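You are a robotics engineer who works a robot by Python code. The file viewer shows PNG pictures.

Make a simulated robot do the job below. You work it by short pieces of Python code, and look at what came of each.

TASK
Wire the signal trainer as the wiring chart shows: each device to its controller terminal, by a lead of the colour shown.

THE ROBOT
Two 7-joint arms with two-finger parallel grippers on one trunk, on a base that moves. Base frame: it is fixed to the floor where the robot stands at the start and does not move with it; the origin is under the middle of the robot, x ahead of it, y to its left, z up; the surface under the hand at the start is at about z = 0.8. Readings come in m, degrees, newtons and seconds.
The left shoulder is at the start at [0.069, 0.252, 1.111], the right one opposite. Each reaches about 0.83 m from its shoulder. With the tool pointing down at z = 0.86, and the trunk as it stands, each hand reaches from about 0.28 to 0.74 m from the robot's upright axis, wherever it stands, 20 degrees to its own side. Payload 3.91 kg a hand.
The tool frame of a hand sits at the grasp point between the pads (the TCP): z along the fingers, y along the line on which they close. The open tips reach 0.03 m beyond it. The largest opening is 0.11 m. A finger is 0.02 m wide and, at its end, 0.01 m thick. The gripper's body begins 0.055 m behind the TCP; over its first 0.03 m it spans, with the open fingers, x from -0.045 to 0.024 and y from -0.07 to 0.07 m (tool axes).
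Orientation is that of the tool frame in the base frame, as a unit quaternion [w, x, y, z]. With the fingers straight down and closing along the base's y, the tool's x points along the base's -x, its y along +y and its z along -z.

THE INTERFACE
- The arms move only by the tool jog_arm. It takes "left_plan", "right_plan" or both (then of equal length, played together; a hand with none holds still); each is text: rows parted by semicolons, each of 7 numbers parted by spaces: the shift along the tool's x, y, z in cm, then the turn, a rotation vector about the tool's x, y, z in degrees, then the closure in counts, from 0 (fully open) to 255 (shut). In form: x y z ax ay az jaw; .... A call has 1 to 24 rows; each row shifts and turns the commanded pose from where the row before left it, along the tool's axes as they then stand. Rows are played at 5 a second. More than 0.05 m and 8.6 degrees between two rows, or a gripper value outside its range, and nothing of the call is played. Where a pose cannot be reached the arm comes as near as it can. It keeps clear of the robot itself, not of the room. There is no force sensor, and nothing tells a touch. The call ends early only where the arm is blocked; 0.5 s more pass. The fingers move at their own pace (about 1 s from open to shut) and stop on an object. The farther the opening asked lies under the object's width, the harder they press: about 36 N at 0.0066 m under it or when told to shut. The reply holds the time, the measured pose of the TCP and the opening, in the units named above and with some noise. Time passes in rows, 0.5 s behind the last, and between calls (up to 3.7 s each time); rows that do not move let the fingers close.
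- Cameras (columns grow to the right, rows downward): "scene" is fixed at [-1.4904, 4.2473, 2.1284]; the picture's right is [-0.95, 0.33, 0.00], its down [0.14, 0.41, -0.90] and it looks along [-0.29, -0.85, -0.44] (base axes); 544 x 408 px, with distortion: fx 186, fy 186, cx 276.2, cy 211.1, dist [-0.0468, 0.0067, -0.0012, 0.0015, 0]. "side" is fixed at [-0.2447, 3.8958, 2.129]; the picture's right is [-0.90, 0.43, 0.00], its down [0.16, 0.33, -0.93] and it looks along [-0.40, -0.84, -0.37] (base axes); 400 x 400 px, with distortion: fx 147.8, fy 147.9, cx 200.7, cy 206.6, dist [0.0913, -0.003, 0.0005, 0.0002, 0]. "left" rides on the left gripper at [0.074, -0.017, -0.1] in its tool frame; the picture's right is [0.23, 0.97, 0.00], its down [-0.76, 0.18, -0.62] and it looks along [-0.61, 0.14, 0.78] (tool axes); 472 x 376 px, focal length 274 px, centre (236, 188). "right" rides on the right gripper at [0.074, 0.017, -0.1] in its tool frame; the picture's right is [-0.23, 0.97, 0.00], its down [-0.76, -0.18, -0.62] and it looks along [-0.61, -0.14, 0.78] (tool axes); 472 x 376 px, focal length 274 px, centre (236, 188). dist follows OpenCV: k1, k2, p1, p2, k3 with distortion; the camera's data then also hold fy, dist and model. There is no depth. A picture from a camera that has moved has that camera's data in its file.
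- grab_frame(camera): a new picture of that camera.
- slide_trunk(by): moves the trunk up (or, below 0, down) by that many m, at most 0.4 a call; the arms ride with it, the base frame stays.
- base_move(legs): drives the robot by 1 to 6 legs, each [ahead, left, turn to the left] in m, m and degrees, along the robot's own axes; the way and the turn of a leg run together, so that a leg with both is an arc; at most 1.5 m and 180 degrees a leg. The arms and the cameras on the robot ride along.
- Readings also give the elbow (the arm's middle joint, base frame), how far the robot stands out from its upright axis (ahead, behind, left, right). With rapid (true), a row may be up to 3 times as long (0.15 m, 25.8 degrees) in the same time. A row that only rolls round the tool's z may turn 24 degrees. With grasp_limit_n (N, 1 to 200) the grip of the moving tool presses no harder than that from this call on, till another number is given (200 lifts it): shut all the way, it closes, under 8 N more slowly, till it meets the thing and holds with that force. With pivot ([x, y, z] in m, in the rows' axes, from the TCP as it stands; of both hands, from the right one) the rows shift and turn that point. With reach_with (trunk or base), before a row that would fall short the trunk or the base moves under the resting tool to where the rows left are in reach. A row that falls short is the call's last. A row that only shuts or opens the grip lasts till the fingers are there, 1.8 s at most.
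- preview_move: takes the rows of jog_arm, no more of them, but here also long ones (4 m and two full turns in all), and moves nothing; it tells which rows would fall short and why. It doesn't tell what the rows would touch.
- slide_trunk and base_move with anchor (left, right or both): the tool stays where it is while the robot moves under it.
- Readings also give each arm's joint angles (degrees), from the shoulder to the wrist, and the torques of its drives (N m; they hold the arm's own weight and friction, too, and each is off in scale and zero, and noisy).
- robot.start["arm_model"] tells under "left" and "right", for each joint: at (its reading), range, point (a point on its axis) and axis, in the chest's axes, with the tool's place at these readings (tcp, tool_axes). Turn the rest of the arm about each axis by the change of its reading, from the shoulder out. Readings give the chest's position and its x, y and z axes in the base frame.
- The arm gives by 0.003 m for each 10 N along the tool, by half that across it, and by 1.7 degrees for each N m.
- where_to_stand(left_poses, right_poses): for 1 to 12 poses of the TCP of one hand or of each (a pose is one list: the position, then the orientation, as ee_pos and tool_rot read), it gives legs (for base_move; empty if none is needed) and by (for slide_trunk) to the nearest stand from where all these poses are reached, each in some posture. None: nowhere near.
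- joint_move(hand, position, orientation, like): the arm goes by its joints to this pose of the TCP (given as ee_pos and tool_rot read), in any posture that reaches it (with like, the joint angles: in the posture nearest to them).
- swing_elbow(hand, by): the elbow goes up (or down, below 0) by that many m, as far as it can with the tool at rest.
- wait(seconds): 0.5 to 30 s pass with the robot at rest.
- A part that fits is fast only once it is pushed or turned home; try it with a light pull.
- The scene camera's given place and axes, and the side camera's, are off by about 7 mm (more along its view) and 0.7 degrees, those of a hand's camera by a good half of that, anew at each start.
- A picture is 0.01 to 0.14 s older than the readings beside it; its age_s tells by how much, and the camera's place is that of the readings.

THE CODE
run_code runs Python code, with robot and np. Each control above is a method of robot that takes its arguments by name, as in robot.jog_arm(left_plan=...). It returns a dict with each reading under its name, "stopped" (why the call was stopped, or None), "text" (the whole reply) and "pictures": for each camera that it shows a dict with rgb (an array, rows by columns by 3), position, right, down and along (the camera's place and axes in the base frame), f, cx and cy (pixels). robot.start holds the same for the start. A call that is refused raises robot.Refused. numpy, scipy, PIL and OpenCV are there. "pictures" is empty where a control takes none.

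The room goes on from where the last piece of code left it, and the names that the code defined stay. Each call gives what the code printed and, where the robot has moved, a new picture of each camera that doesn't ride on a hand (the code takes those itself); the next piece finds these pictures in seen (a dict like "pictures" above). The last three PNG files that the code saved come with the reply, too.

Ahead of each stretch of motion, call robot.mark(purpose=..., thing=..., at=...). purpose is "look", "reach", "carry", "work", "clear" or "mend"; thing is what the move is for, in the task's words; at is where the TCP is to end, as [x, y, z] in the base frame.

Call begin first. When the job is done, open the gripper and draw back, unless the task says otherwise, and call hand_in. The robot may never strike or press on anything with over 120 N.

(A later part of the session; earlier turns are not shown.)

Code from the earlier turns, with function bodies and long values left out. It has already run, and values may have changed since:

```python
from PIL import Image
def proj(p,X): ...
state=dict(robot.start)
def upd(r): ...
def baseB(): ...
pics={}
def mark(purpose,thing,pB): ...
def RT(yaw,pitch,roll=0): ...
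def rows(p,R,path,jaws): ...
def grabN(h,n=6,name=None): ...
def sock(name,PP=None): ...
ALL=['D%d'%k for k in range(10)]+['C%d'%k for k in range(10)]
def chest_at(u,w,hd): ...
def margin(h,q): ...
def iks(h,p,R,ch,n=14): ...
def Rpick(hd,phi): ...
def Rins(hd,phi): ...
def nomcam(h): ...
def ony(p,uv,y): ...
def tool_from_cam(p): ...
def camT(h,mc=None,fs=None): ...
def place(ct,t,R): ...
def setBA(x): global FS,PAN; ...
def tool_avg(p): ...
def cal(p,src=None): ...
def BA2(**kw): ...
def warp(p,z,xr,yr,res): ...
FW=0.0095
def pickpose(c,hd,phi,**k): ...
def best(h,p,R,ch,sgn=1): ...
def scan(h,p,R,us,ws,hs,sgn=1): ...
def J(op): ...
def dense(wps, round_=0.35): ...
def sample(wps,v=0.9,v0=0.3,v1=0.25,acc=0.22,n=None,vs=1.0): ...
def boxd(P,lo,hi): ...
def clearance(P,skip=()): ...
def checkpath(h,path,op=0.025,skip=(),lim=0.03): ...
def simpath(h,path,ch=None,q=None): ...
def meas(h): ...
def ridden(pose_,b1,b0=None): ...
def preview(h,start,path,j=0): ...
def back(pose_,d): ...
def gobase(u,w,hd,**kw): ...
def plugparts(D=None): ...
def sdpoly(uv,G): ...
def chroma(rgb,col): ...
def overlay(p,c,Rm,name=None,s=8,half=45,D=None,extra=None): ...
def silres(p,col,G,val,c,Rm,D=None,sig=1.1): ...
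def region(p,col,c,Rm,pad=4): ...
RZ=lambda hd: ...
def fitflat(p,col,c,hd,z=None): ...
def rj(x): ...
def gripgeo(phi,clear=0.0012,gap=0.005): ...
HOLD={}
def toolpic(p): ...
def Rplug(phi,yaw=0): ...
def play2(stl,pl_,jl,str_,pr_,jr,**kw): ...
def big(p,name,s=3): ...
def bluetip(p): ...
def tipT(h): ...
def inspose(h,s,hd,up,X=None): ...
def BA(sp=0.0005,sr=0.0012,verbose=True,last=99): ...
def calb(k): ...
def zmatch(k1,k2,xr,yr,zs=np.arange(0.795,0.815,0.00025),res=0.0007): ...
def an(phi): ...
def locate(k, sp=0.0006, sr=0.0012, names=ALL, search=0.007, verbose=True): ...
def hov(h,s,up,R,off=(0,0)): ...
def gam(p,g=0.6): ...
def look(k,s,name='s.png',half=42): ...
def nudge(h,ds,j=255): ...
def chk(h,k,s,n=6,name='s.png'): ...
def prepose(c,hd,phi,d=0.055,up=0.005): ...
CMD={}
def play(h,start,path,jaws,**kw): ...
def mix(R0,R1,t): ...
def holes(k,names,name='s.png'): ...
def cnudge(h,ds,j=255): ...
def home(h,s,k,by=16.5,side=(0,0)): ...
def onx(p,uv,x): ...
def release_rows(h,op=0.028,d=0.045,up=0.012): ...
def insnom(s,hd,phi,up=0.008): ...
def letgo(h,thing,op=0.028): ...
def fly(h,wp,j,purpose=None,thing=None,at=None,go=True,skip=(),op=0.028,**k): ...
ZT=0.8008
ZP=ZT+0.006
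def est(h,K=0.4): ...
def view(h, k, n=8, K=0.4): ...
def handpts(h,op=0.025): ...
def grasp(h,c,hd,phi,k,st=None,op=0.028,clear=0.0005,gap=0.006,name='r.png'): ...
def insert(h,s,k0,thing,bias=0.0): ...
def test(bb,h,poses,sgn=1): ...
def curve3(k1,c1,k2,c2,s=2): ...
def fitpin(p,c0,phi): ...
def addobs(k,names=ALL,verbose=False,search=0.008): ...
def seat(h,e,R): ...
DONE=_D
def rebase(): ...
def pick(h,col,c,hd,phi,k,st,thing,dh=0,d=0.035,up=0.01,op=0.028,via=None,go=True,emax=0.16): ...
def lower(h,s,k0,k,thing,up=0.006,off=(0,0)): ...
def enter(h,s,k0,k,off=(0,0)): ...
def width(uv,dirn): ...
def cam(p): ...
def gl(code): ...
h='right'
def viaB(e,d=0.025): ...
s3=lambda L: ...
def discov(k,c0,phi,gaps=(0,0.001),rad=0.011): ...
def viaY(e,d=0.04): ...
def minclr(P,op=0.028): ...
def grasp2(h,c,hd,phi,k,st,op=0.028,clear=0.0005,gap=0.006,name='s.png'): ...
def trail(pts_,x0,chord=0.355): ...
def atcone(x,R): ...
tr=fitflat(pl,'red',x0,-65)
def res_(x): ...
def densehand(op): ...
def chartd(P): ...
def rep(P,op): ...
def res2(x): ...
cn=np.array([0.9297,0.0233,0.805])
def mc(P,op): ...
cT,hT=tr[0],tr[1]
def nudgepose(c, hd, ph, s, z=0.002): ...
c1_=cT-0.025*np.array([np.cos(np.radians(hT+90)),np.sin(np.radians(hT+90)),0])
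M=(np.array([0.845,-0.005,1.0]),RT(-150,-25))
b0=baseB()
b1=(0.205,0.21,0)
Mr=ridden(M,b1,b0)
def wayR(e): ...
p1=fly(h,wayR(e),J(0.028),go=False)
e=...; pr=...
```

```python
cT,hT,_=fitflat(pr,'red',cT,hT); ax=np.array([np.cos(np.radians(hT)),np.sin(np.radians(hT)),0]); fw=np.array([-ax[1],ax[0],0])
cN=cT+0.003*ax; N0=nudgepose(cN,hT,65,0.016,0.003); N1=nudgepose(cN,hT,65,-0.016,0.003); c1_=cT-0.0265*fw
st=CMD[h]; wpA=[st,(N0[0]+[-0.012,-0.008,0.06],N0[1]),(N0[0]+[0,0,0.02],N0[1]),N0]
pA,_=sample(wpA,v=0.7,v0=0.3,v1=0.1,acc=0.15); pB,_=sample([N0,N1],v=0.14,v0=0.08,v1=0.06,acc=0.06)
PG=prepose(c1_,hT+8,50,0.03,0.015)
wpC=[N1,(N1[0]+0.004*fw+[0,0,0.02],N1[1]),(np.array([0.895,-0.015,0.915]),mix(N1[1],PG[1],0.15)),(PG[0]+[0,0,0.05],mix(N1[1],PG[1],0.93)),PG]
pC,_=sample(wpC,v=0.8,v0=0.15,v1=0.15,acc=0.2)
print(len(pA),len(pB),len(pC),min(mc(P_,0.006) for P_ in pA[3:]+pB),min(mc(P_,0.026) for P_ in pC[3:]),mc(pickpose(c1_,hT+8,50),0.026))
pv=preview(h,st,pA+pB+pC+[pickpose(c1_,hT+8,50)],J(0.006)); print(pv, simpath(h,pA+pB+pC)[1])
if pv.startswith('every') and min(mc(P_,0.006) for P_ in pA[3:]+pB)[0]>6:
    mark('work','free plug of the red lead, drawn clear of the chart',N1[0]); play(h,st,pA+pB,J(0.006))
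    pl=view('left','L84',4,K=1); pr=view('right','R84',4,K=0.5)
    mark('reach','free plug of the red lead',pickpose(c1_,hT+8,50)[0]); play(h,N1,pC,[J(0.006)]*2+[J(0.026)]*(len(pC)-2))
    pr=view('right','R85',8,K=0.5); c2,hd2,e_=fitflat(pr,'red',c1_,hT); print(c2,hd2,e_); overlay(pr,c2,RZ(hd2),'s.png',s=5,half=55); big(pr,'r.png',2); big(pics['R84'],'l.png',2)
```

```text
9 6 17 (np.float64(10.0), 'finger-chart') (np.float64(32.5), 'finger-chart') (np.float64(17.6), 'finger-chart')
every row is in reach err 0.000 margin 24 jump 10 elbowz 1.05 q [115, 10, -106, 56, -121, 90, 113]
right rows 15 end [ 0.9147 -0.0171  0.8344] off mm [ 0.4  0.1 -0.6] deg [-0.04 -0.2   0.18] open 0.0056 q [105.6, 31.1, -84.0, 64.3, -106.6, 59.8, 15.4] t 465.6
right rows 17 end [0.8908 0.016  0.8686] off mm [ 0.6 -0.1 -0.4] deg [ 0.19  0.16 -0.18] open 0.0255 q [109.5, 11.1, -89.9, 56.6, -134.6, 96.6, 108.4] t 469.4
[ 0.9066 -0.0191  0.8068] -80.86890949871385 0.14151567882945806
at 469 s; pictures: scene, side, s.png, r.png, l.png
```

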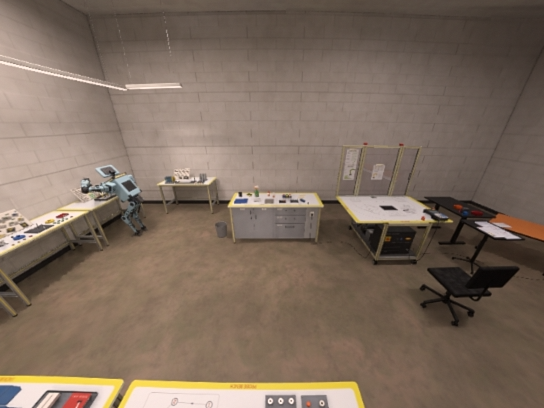

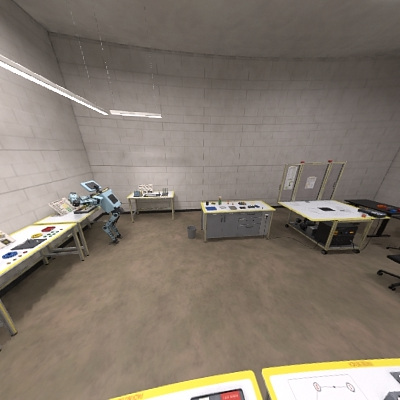

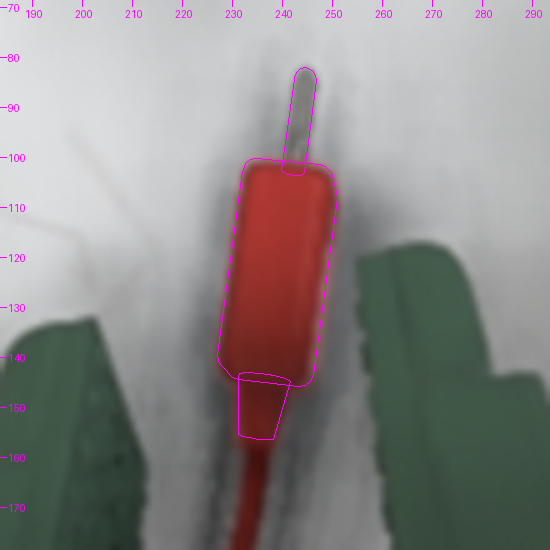

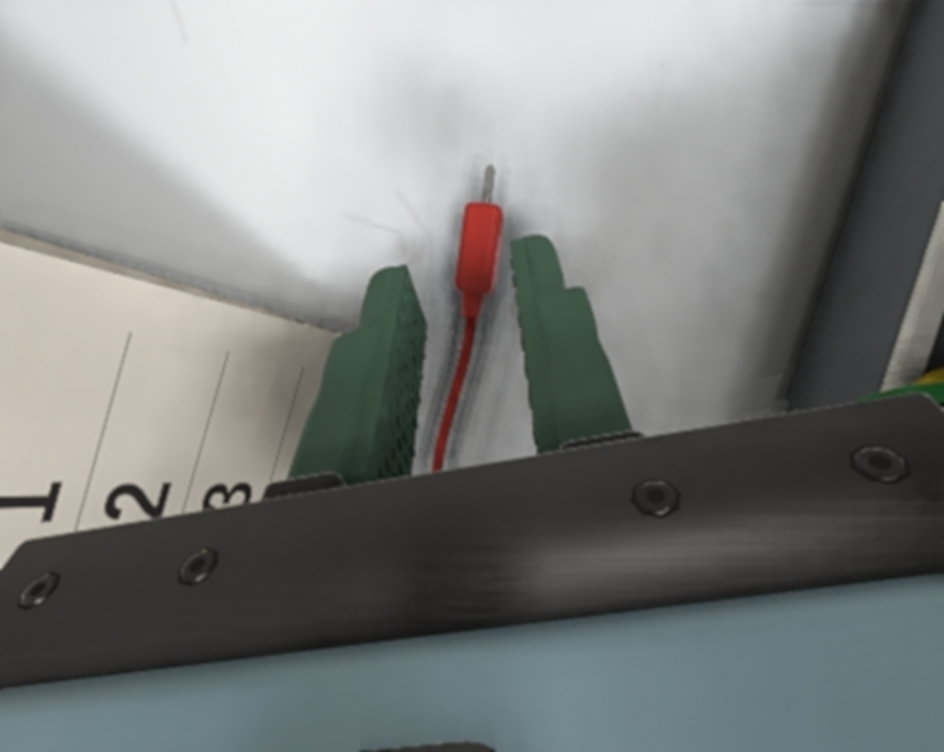

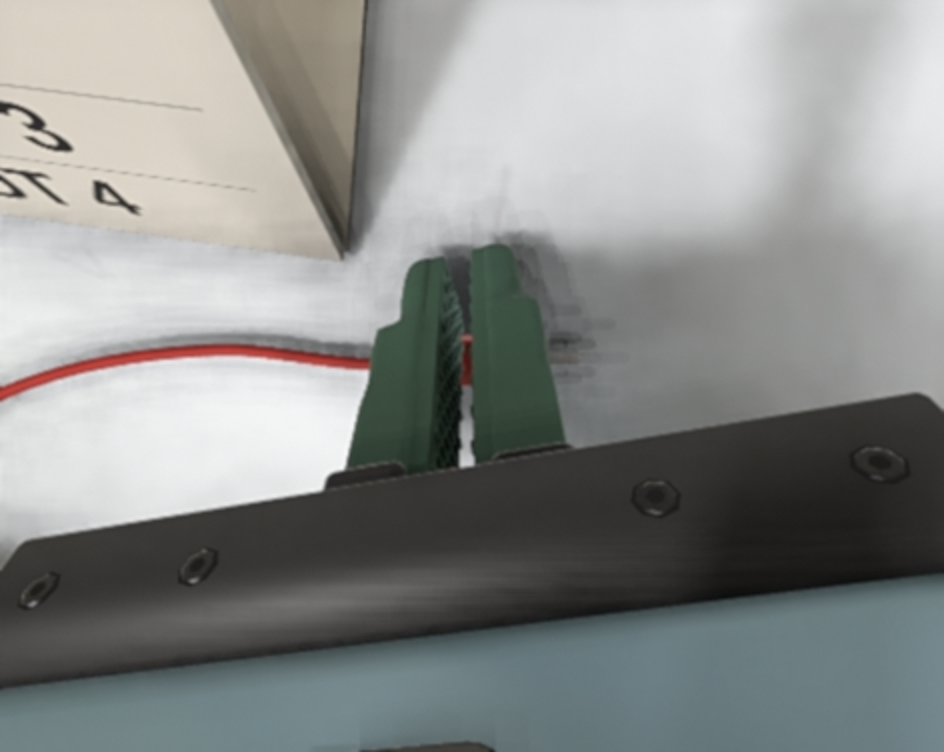

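```python
for ph in (42,46,50):
    print(ph,[mc(pickpose(c2,hd2+dh,ph),0.0255) for dh in(0,5,9)])
st=pics['R85']['ba']; phi=46; G=pickpose(c2,hd2+8,phi,clear=0.0005,gap=0.006)
def wayD(G,Hn): return [G,(G[0]+[-0.002,0,0.035],G[1]),(np.array([0.875,0.005,0.97]),mix(G[1],RT(-170,-22),0.1)),(np.array([0.80,0.04,1.05]),RT(-170,-22)),(np.array([0.69,0.10,1.06]),RT(-75,8)),(Hn[0]+[0.005,-0.008,0.06],mix(RT(-75,8),Hn[1],0.9)),Hn]
ok={}
for hd_ in (-12,-5):
    Hn=insnom('D3',hd_,phi,0.035); I=insnom('D3',hd_,phi,-0.026); Bk=back(insnom('D3',hd_,phi,-0.014),0.025); Bk=(Bk[0]+[0,0,0.03],Bk[1])
    p2=fly(h,[st]+wayD(G,Hn)+[I,Bk],255,go=False,op=0.012)
print(min(mc(P_,0.0255) for P_ in sample([st,G],v=0.1,v0=0.1,v1=0.1)[0]))
```

```text
42 [(np.float64(-1.9), 'body-chart'), (np.float64(5.7), 'body-chart'), (np.float64(11.9), 'body-chart')]
46 [(np.float64(0.9), 'body-chart'), (np.float64(8.4), 'body-chart'), (np.float64(14.5), 'body-chart')]
50 [(np.float64(3.5), 'body-chart'), (np.float64(10.9), 'body-chart'), (np.float64(16.9), 'body-chart')]
41 rows; finger-bench 15mm@0, finger-chart 26mm@0, finger-panel 18mm@37, finger-plugs 21mm@37 ; err 0.000 margin 9 jump 11 elbowz 1.05 q [142, 2, -115, 135, -117, 96, -33] ; every row is in reach
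42 rows; finger-bench 15mm@0, finger-chart 26mm@0, finger-panel 18mm@38, finger-plugs 22mm@38 ; err 0.000 margin 5 jump 11 elbowz 1.05 q [140, 6, -115, 139, -123, 95, -38] ; every row is in reach
(np.float64(12.9), 'body-chart')
at 469 s; pictures: scene, side
```

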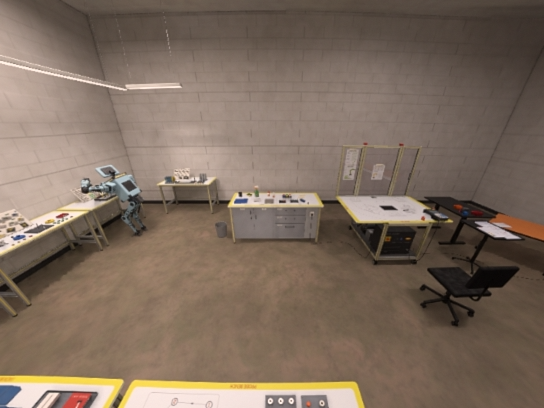

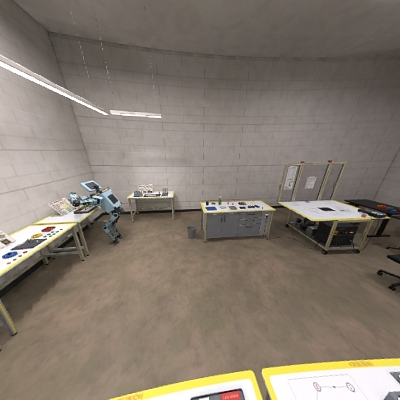

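```python
print(mc(pickpose(c2,hd2+11,46),0.0255))
G=pickpose(c2,hd2+11,46,clear=0.0005,gap=0.006); mid=back(G,0.015); mid=(mid[0]+[0,0,0.004],mid[1])
mark('reach','free plug of the red lead',G[0])
path,_=sample([st,mid,G],v=0.5,v0=0.25,v1=0.07,acc=0.12); print(min(mc(P_,0.0255) for P_ in path))
play(h,st,path+[G,G],[J(0.026)]*(len(path)+1)+[255])
p=grabN(h,8,'R85g'); t,R=tool_avg(p); nom=gripgeo(46,clear=0.0005,gap=0.006)[0]; a,n=an(46); c0=R.inv().apply(np.array(c2)-t)
print('by readings a %.2f n %.2f y %.2f; nominal a %.2f n %.2f'%(c0@a*1e3,c0@n*1e3,c0[1]*1e3,nom@a*1e3,nom@n*1e3))
HOLD[h]=dict(phi=46,a=a,n=n,c0=a*(0.5*(c0+nom)@a)+n*(nom@n+0.00025))
HOLD[h]['c0']=fitpin(p,HOLD[h]['c0'],46); overlay(gam(toolpic(p),0.8),HOLD[h]['c0'],Rplug(46),'s.png',s=5,half=55); big(p,'r.png',2)
pl=view('left','L85',4,K=1); big(pl,'l.png',3)
```

```text
(np.float64(17.2), 'finger-chart')
(np.float64(16.7), 'finger-chart')
right rows 8 end [ 0.899  -0.0009  0.8293] off mm [-0.8 -0.3 -0.2] deg [-0.13 -0.12 -0.15] open 0.0121 q [106.1, 4.9, -92.4, 41.9, -137.8, 93.4, 111.2] t 471.3
by readings a 19.63 n -22.57 y -0.91; nominal a 19.67 n -22.68
pin fit: shift [ 0.3 -0.1] rms 0.19 a 19.95 n -22.43 y -0.10
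at 471 s; pictures: scene, side, s.png, r.png, l.png
```

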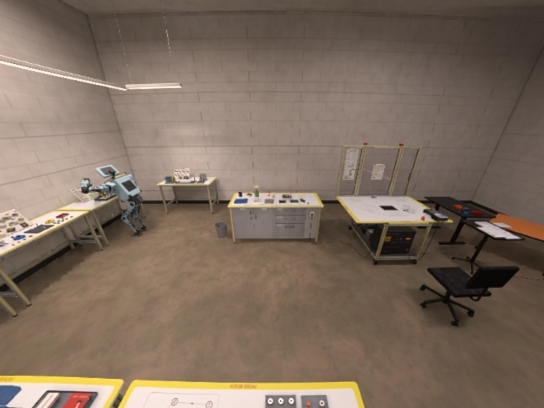

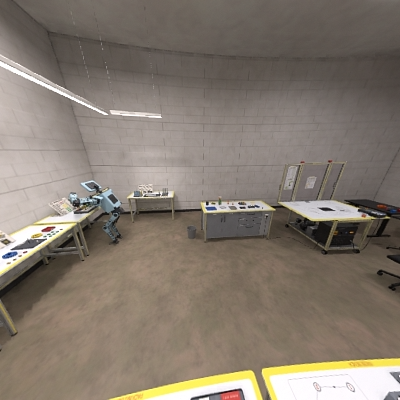

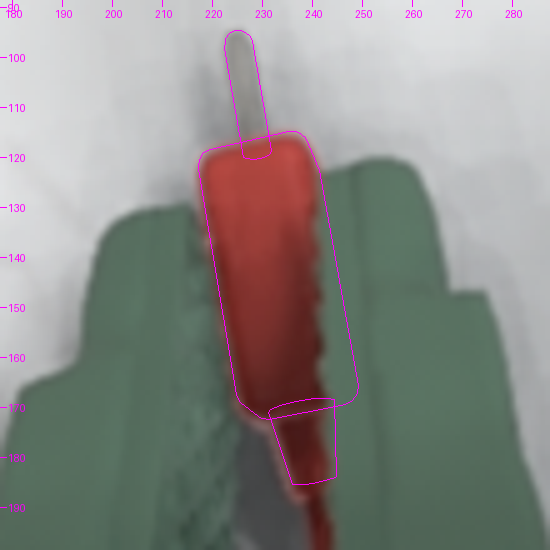

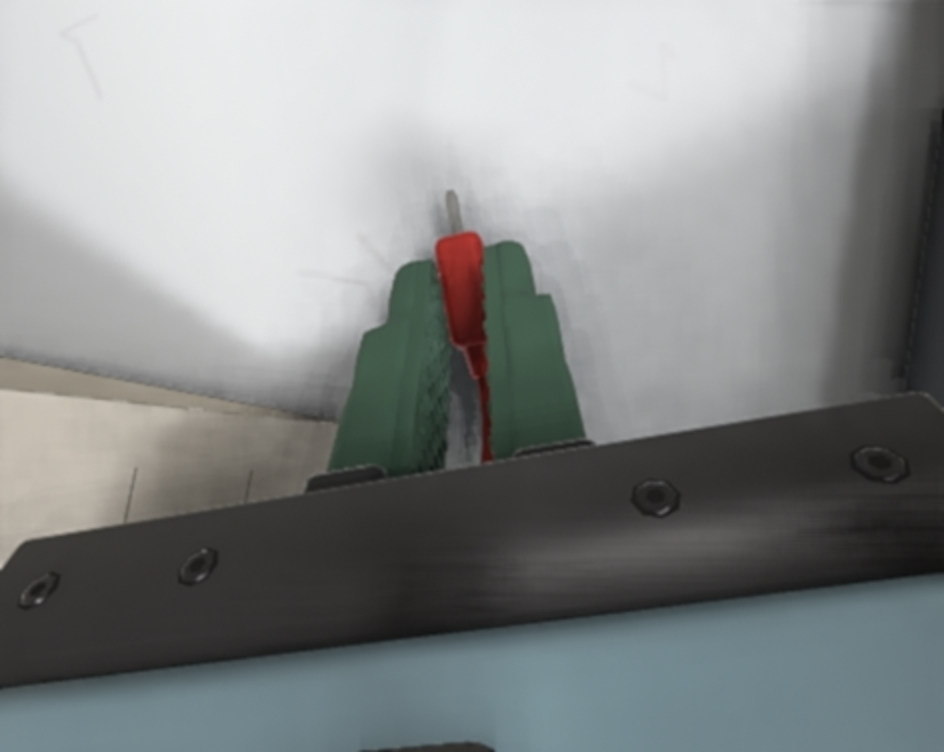

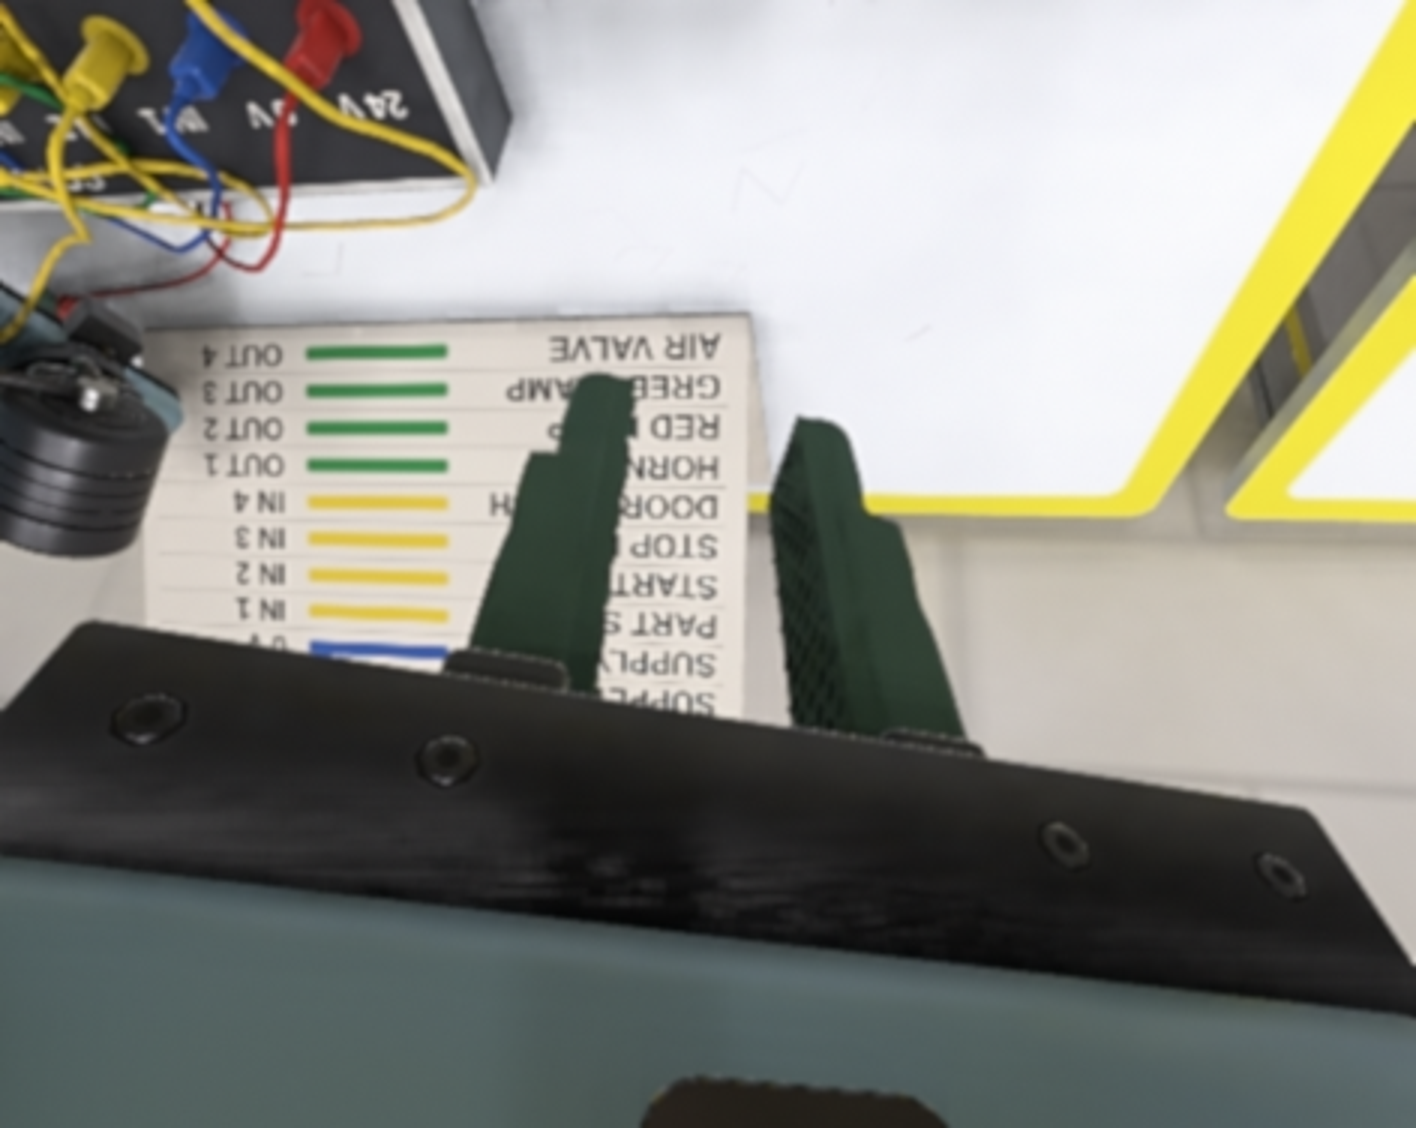

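```python
st=est(h); H=inspose(h,'D3',-13,0.035); I=inspose(h,'D3',-13,-0.026)
wp=[st,(st[0]+[0,0,0.035],st[1]),(np.array([0.89,0.005,0.97]),mix(st[1],RT(-170,-22),0.05)),(np.array([0.81,0.04,1.05]),RT(-170,-22)),(np.array([0.69,0.10,1.06]),RT(-75,8)),(H[0]+[0.005,-0.008,0.06],mix(RT(-75,8),H[1],0.9)),H]
p2=fly(h,wp+[I],255,go=False,op=0.012); print(min(mc(P_,0.012) for P_ in p2[:15]))
if preview(h,st,p2,255).startswith('every'):
    fly(h,wp,255,'carry','red lead to SUPPLY PLUS',op=0.012,v0=0.2,v1=0.1,acc=0.2)
    t,R,e=chk(h,'R86','D3'); big(pics['R86'],'r.png',3)
    pl=view('left','L86',4,K=1); big(pl,'l.png',2)
```

```text
39 rows; finger-panel -6mm@37, finger-plugs 20mm@37 ; err 0.000 margin 11 jump 8 elbowz 1.05 q [135, 0, -123, 130, -126, 94, -31] ; every row is in reach
(np.float64(25.1), 'body-chart')
39 rows;  ; err 0.000 margin 11 jump 8 elbowz 1.04 q [142, 4, -115, 133, -118, 94, -36] ; every row is in reach
right rows 39 end [0.6019 0.167  0.9333] off mm [ 1.1 -0.1  0.3] deg [-0.14 -0.15 -0.06] open 0.0121 q [136.1, 6.3, -111.9, 133.0, -120.6, 99.6, -38.7] t 479.9
R86 ['D3'] tip - hole mm [ 1.18  0.07 35.25] axis [ 0.0027 -0.0023 -1.    ]
at 480 s; pictures: scene, side, s.png, r.png, l.png
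```

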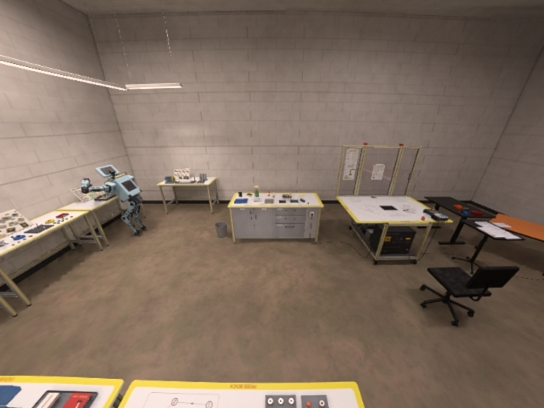

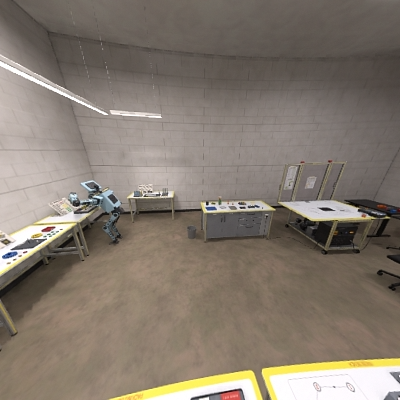

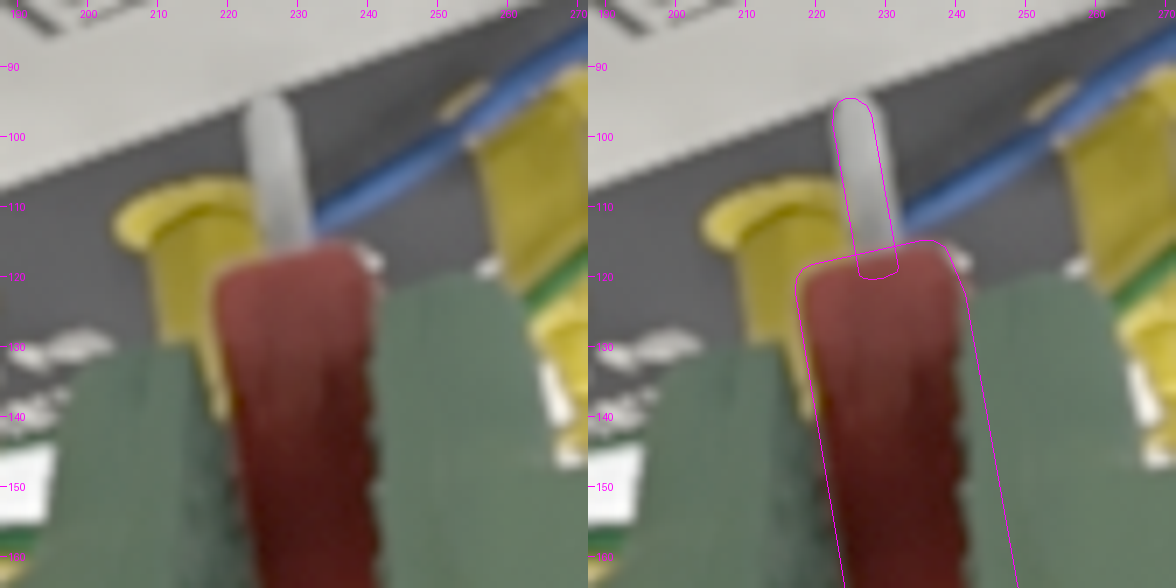

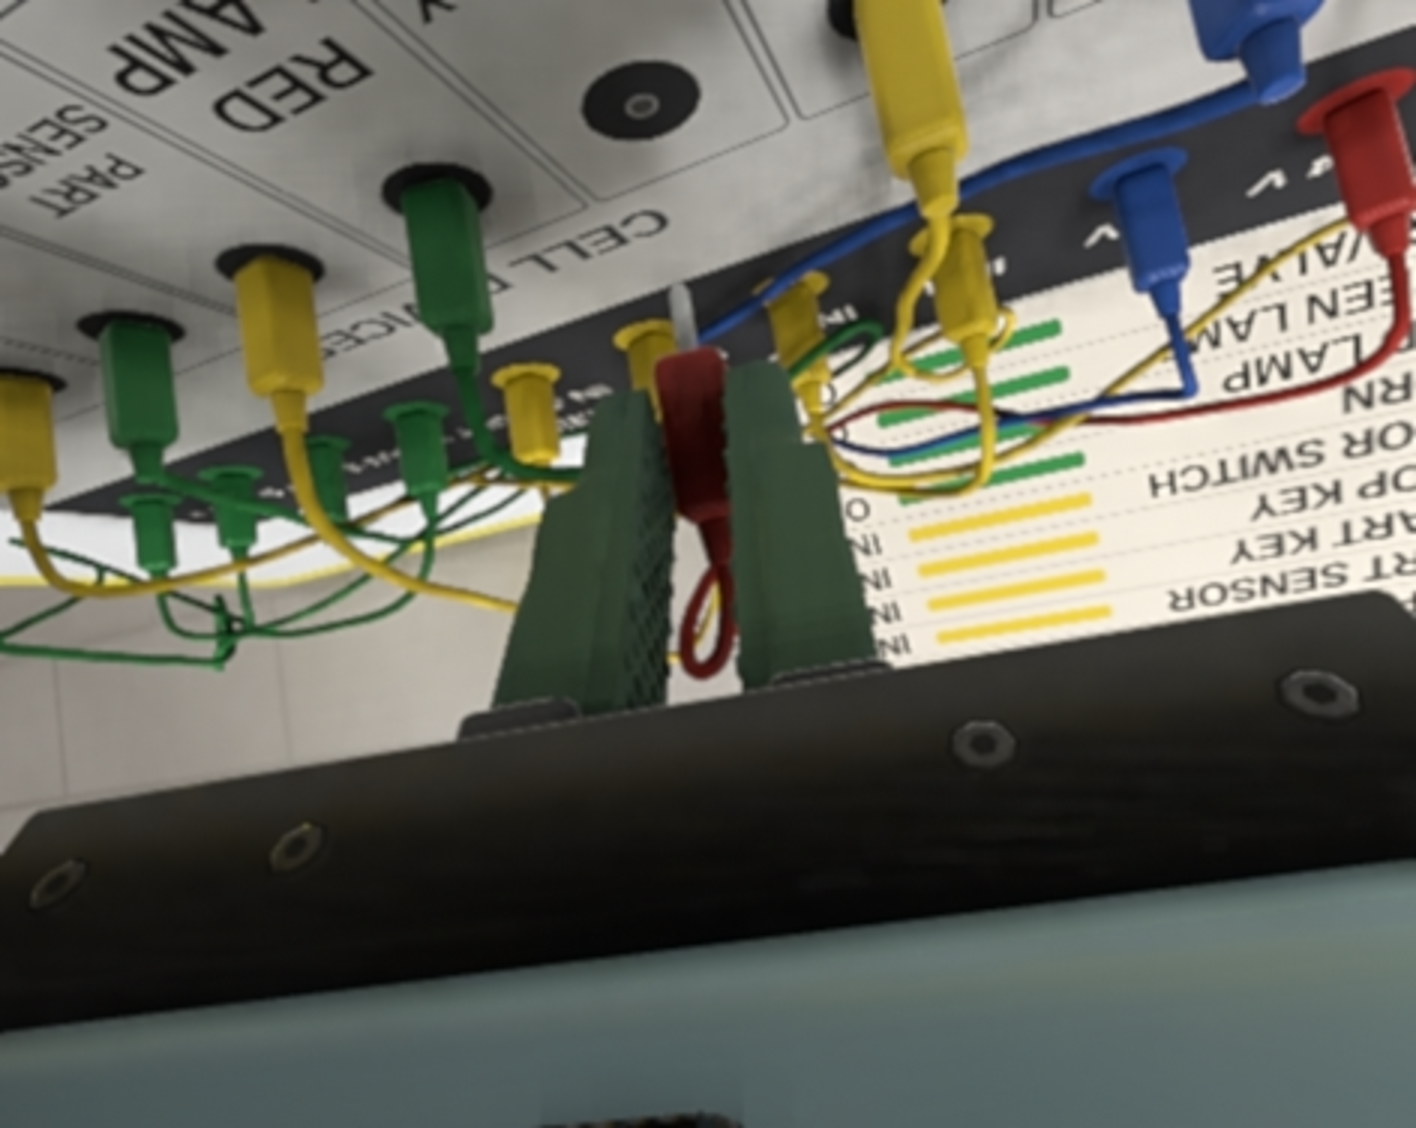

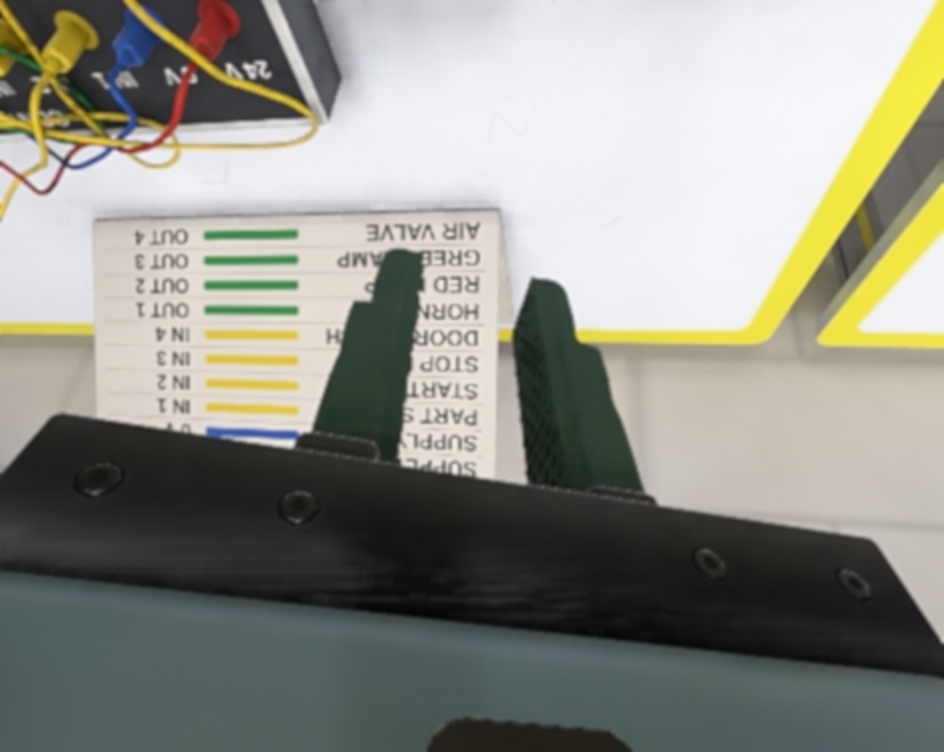

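```python
HOLD[h]['c0']=HOLD[h]['c0']+np.array([0,0.0002,0])
e=insert('right','D3','R86','red lead into SUPPLY PLUS')
big(pics['R86b'],'r.png',3)
```

```text
right rows 8 end [0.6003 0.1666 0.8943] off mm [-0.4 -0.4  1.3] deg [ 0.02 -0.33 -0.17] open 0.0121 q [131.8, 3.9, -117.2, 131.5, -126.2, 99.4, -35.4] t 481.9
no sockets seen
R86a [] tip - hole mm [-0.18 -0.48 -3.53] axis [ 0.0084 -0.002  -1.    ]
right rows 4 end [0.5991 0.1672 0.8838] off mm [-1.6  0.2 10.9] deg [-0.17 -1.39 -0.29] open 0.0121 q [130.4, 2.8, -118.9, 130.7, -128.3, 100.1, -34.2] t 483.1
no sockets seen
R86b [] tip - hole mm [ -0.51  -0.06 -13.52] axis [ 0.027  -0.0053 -0.9996]
seat depth 13.74 (home is about 13.4)
at 483 s; pictures: scene, side, s.png, r.png
```

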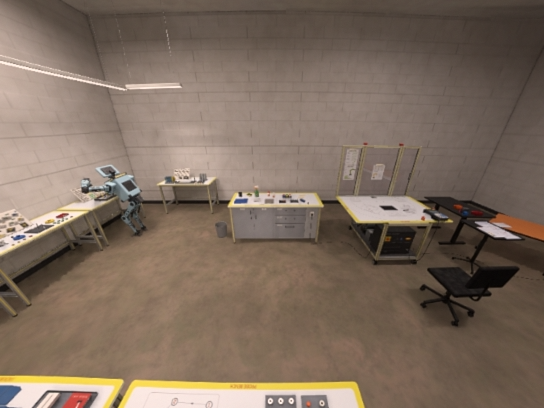

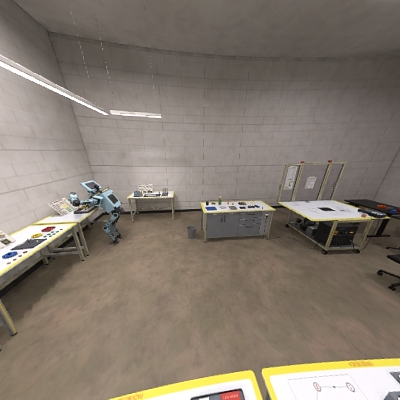

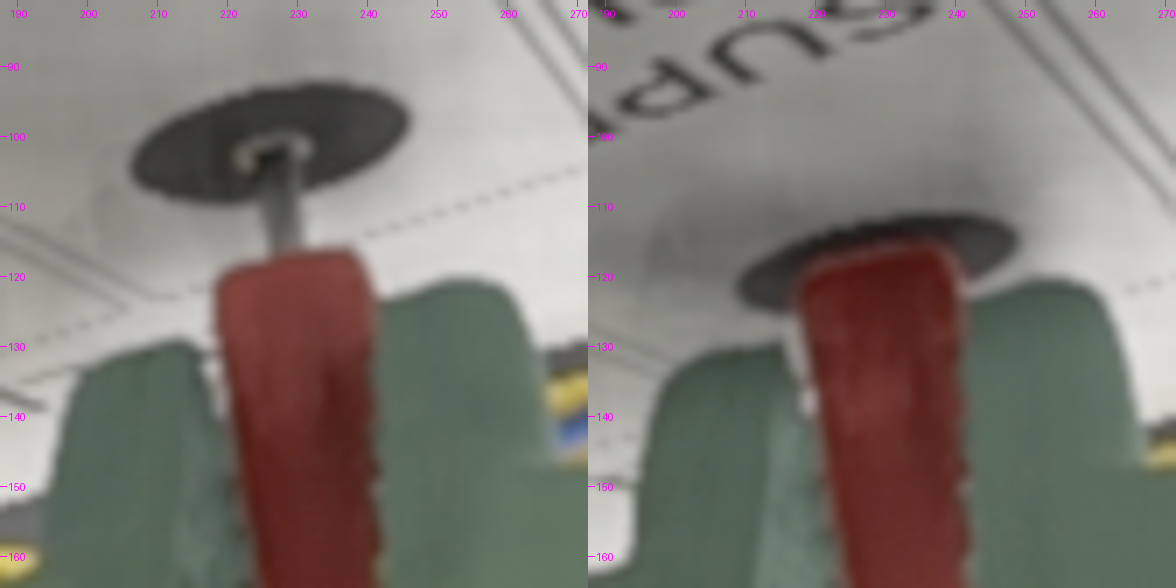

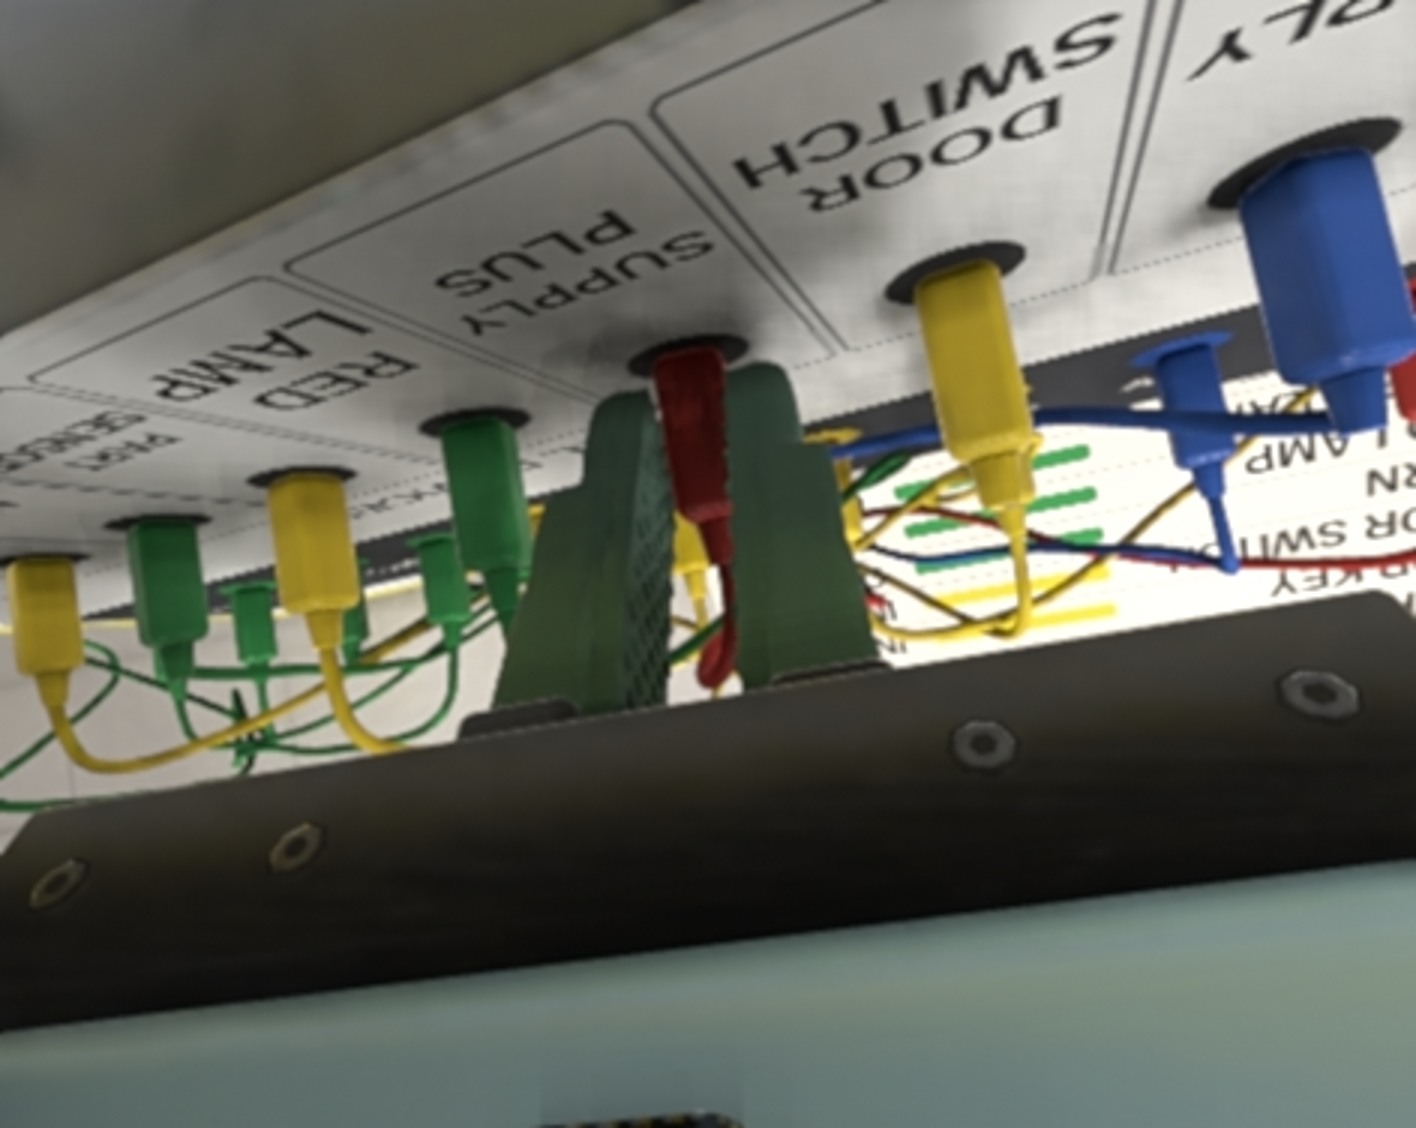

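```python
DONE['D3']='red'
S_=np.array([sock(s) for s in ALL]); res=[]; ch=chest_at(*baseB())
for yaw in (-20,-10,0,10):
    for pit in (0,8,16,24):
        for u in (0.54,0.58,0.62,0.66):
            for w_ in (0.04,0.08,0.12):
                for z in (1.12,1.16,1.2):
                    P_=(np.array([u,w_,z]),RT(yaw,pit)); uv=proj(place(camT(h),*P_),S_)
                    m_=min(uv[:,0].min()-10,462-uv[:,0].max(),uv[:,1].min()-8,140-uv[:,1].max())
                    if m_>0: res.append((round(m_),yaw,pit,u,w_,z))
res.sort(key=lambda r:(r[5],-r[0]))
for r in res[:40]:
    o=best(h,np.array(r[3:]),RT(r[1],r[2]),ch); print(r,None if o is None else int(o[0]))
```

```text
(20, 10, 16, 0.54, 0.04, 1.12) 7
(18, 10, 16, 0.54, 0.08, 1.12) 9
(15, 10, 16, 0.54, 0.12, 1.12) 13
(14, 10, 8, 0.58, 0.04, 1.12) 15
(12, 10, 8, 0.58, 0.08, 1.12) 17
(11, 10, 8, 0.58, 0.12, 1.12) 19
(10, 10, 0, 0.62, 0.08, 1.12) 15
(9, 10, 0, 0.62, 0.12, 1.12) 17
(8, 10, 0, 0.62, 0.04, 1.12) 14
(22, 10, 0, 0.62, 0.08, 1.16) 12
(20, 10, 0, 0.62, 0.04, 1.16) 10
(20, 10, 0, 0.62, 0.12, 1.16) 13
(20, 10, 8, 0.58, 0.12, 1.16) 15
(18, 10, 8, 0.58, 0.08, 1.16) 14
(16, 10, 8, 0.58, 0.04, 1.16) 12
(15, 10, 16, 0.54, 0.12, 1.16) 16
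(12, 10, 16, 0.54, 0.08, 1.16) 14
(10, 10, 16, 0.54, 0.04, 1.16) 12
(8, 10, 8, 0.54, 0.04, 1.16) 11
(6, 10, 8, 0.54, 0.08, 1.16) 13
(4, 10, 8, 0.54, 0.12, 1.16) 15
(1, 10, 0, 0.58, 0.04, 1.16) 10
(20, 10, 8, 0.54, 0.04, 1.2) 7
(19, 10, 0, 0.62, 0.12, 1.2) 9
(19, 10, 8, 0.54, 0.08, 1.2) 9
(17, 10, 0, 0.62, 0.08, 1.2) 8
(17, 10, 8, 0.54, 0.12, 1.2) 11
(15, 10, 0, 0.62, 0.04, 1.2) 6
(12, 10, 0, 0.58, 0.04, 1.2) 6
(11, 10, 8, 0.58, 0.12, 1.2) 11
(10, 10, 0, 0.58, 0.08, 1.2) 8
(9, 10, 0, 0.58, 0.12, 1.2) 10
(9, 10, 8, 0.58, 0.08, 1.2) 10
(7, 10, 8, 0.58, 0.04, 1.2) 8
(6, 0, 8, 0.54, 0.08, 1.2) 9
(2, 10, 16, 0.54, 0.12, 1.2) 12
(1, 0, 8, 0.54, 0.04, 1.2) 7
(1, 0, 8, 0.54, 0.12, 1.2) 10
at 483 s; pictures: none, as the robot has not moved
```

```python
st,pre,pj,e,b=release_rows(h)
F_=(np.array([0.585,0.09,1.15]),RT(10,8))
def wayF(e):
    b=back(e,0.028); b=(b[0]+[0,0,0.025],b[1])
    return [e,b,(b[0]+[0.0,0,0.06],mix(b[1],F_[1],0.2)),F_]
p1=fly(h,wayF(e),J(0.028),go=False)
if preview(h,e,p1,J(0.028)).startswith('every'):
    e,b=letgo(h,'red lead in SUPPLY PLUS')
    path,_=sample(wayF(e)); js=[J(0.028) if P_[0][2]<0.99 else 0 for P_ in path]
    mark('clear','wired trainer',F_[0])
    r=upd(robot.jog_arm(right_plan='; '.join(rows(*e,path,js)),left_plan='; '.join('0 0 0 0 0 0 %d'%j for j in js))); CMD[h]=F_
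    print(r['stopped'],meas('right')[0],meas('left')[0],state['right_opening'],state['left_opening'])
    pr=view('right','R87',10,K=1); pl=view('left','L87',8,K=1)
    Image.fromarray(pr['rgb'][:220]).resize((472*4,880),Image.BICUBIC).rotate(180).save('r.png'); Image.fromarray(pl['rgb']).resize((472*3,376*3),Image.BICUBIC).rotate(180).save('l.png')
```

```text
10 rows; finger-plugs 15mm@0 ; err 0.000 margin 9 jump 13 elbowz 1.18 q [149, 36, -81, 117, -63, 100, -105] ; every row is in reach
right rows 2 end [0.6002 0.1672 0.8822] off mm [-0.6  0.1 -1.2] deg [0.02 0.15 0.14] open 0.0277 q [131.8, 3.4, -118.7, 131.1, -126.9, 98.0, -34.7] t 484.0
None [0.5838 0.0893 1.1509] [0.6708 0.4809 1.0986] 0.1096 0.1097
at 486 s; pictures: scene, side, r.png, l.png
```

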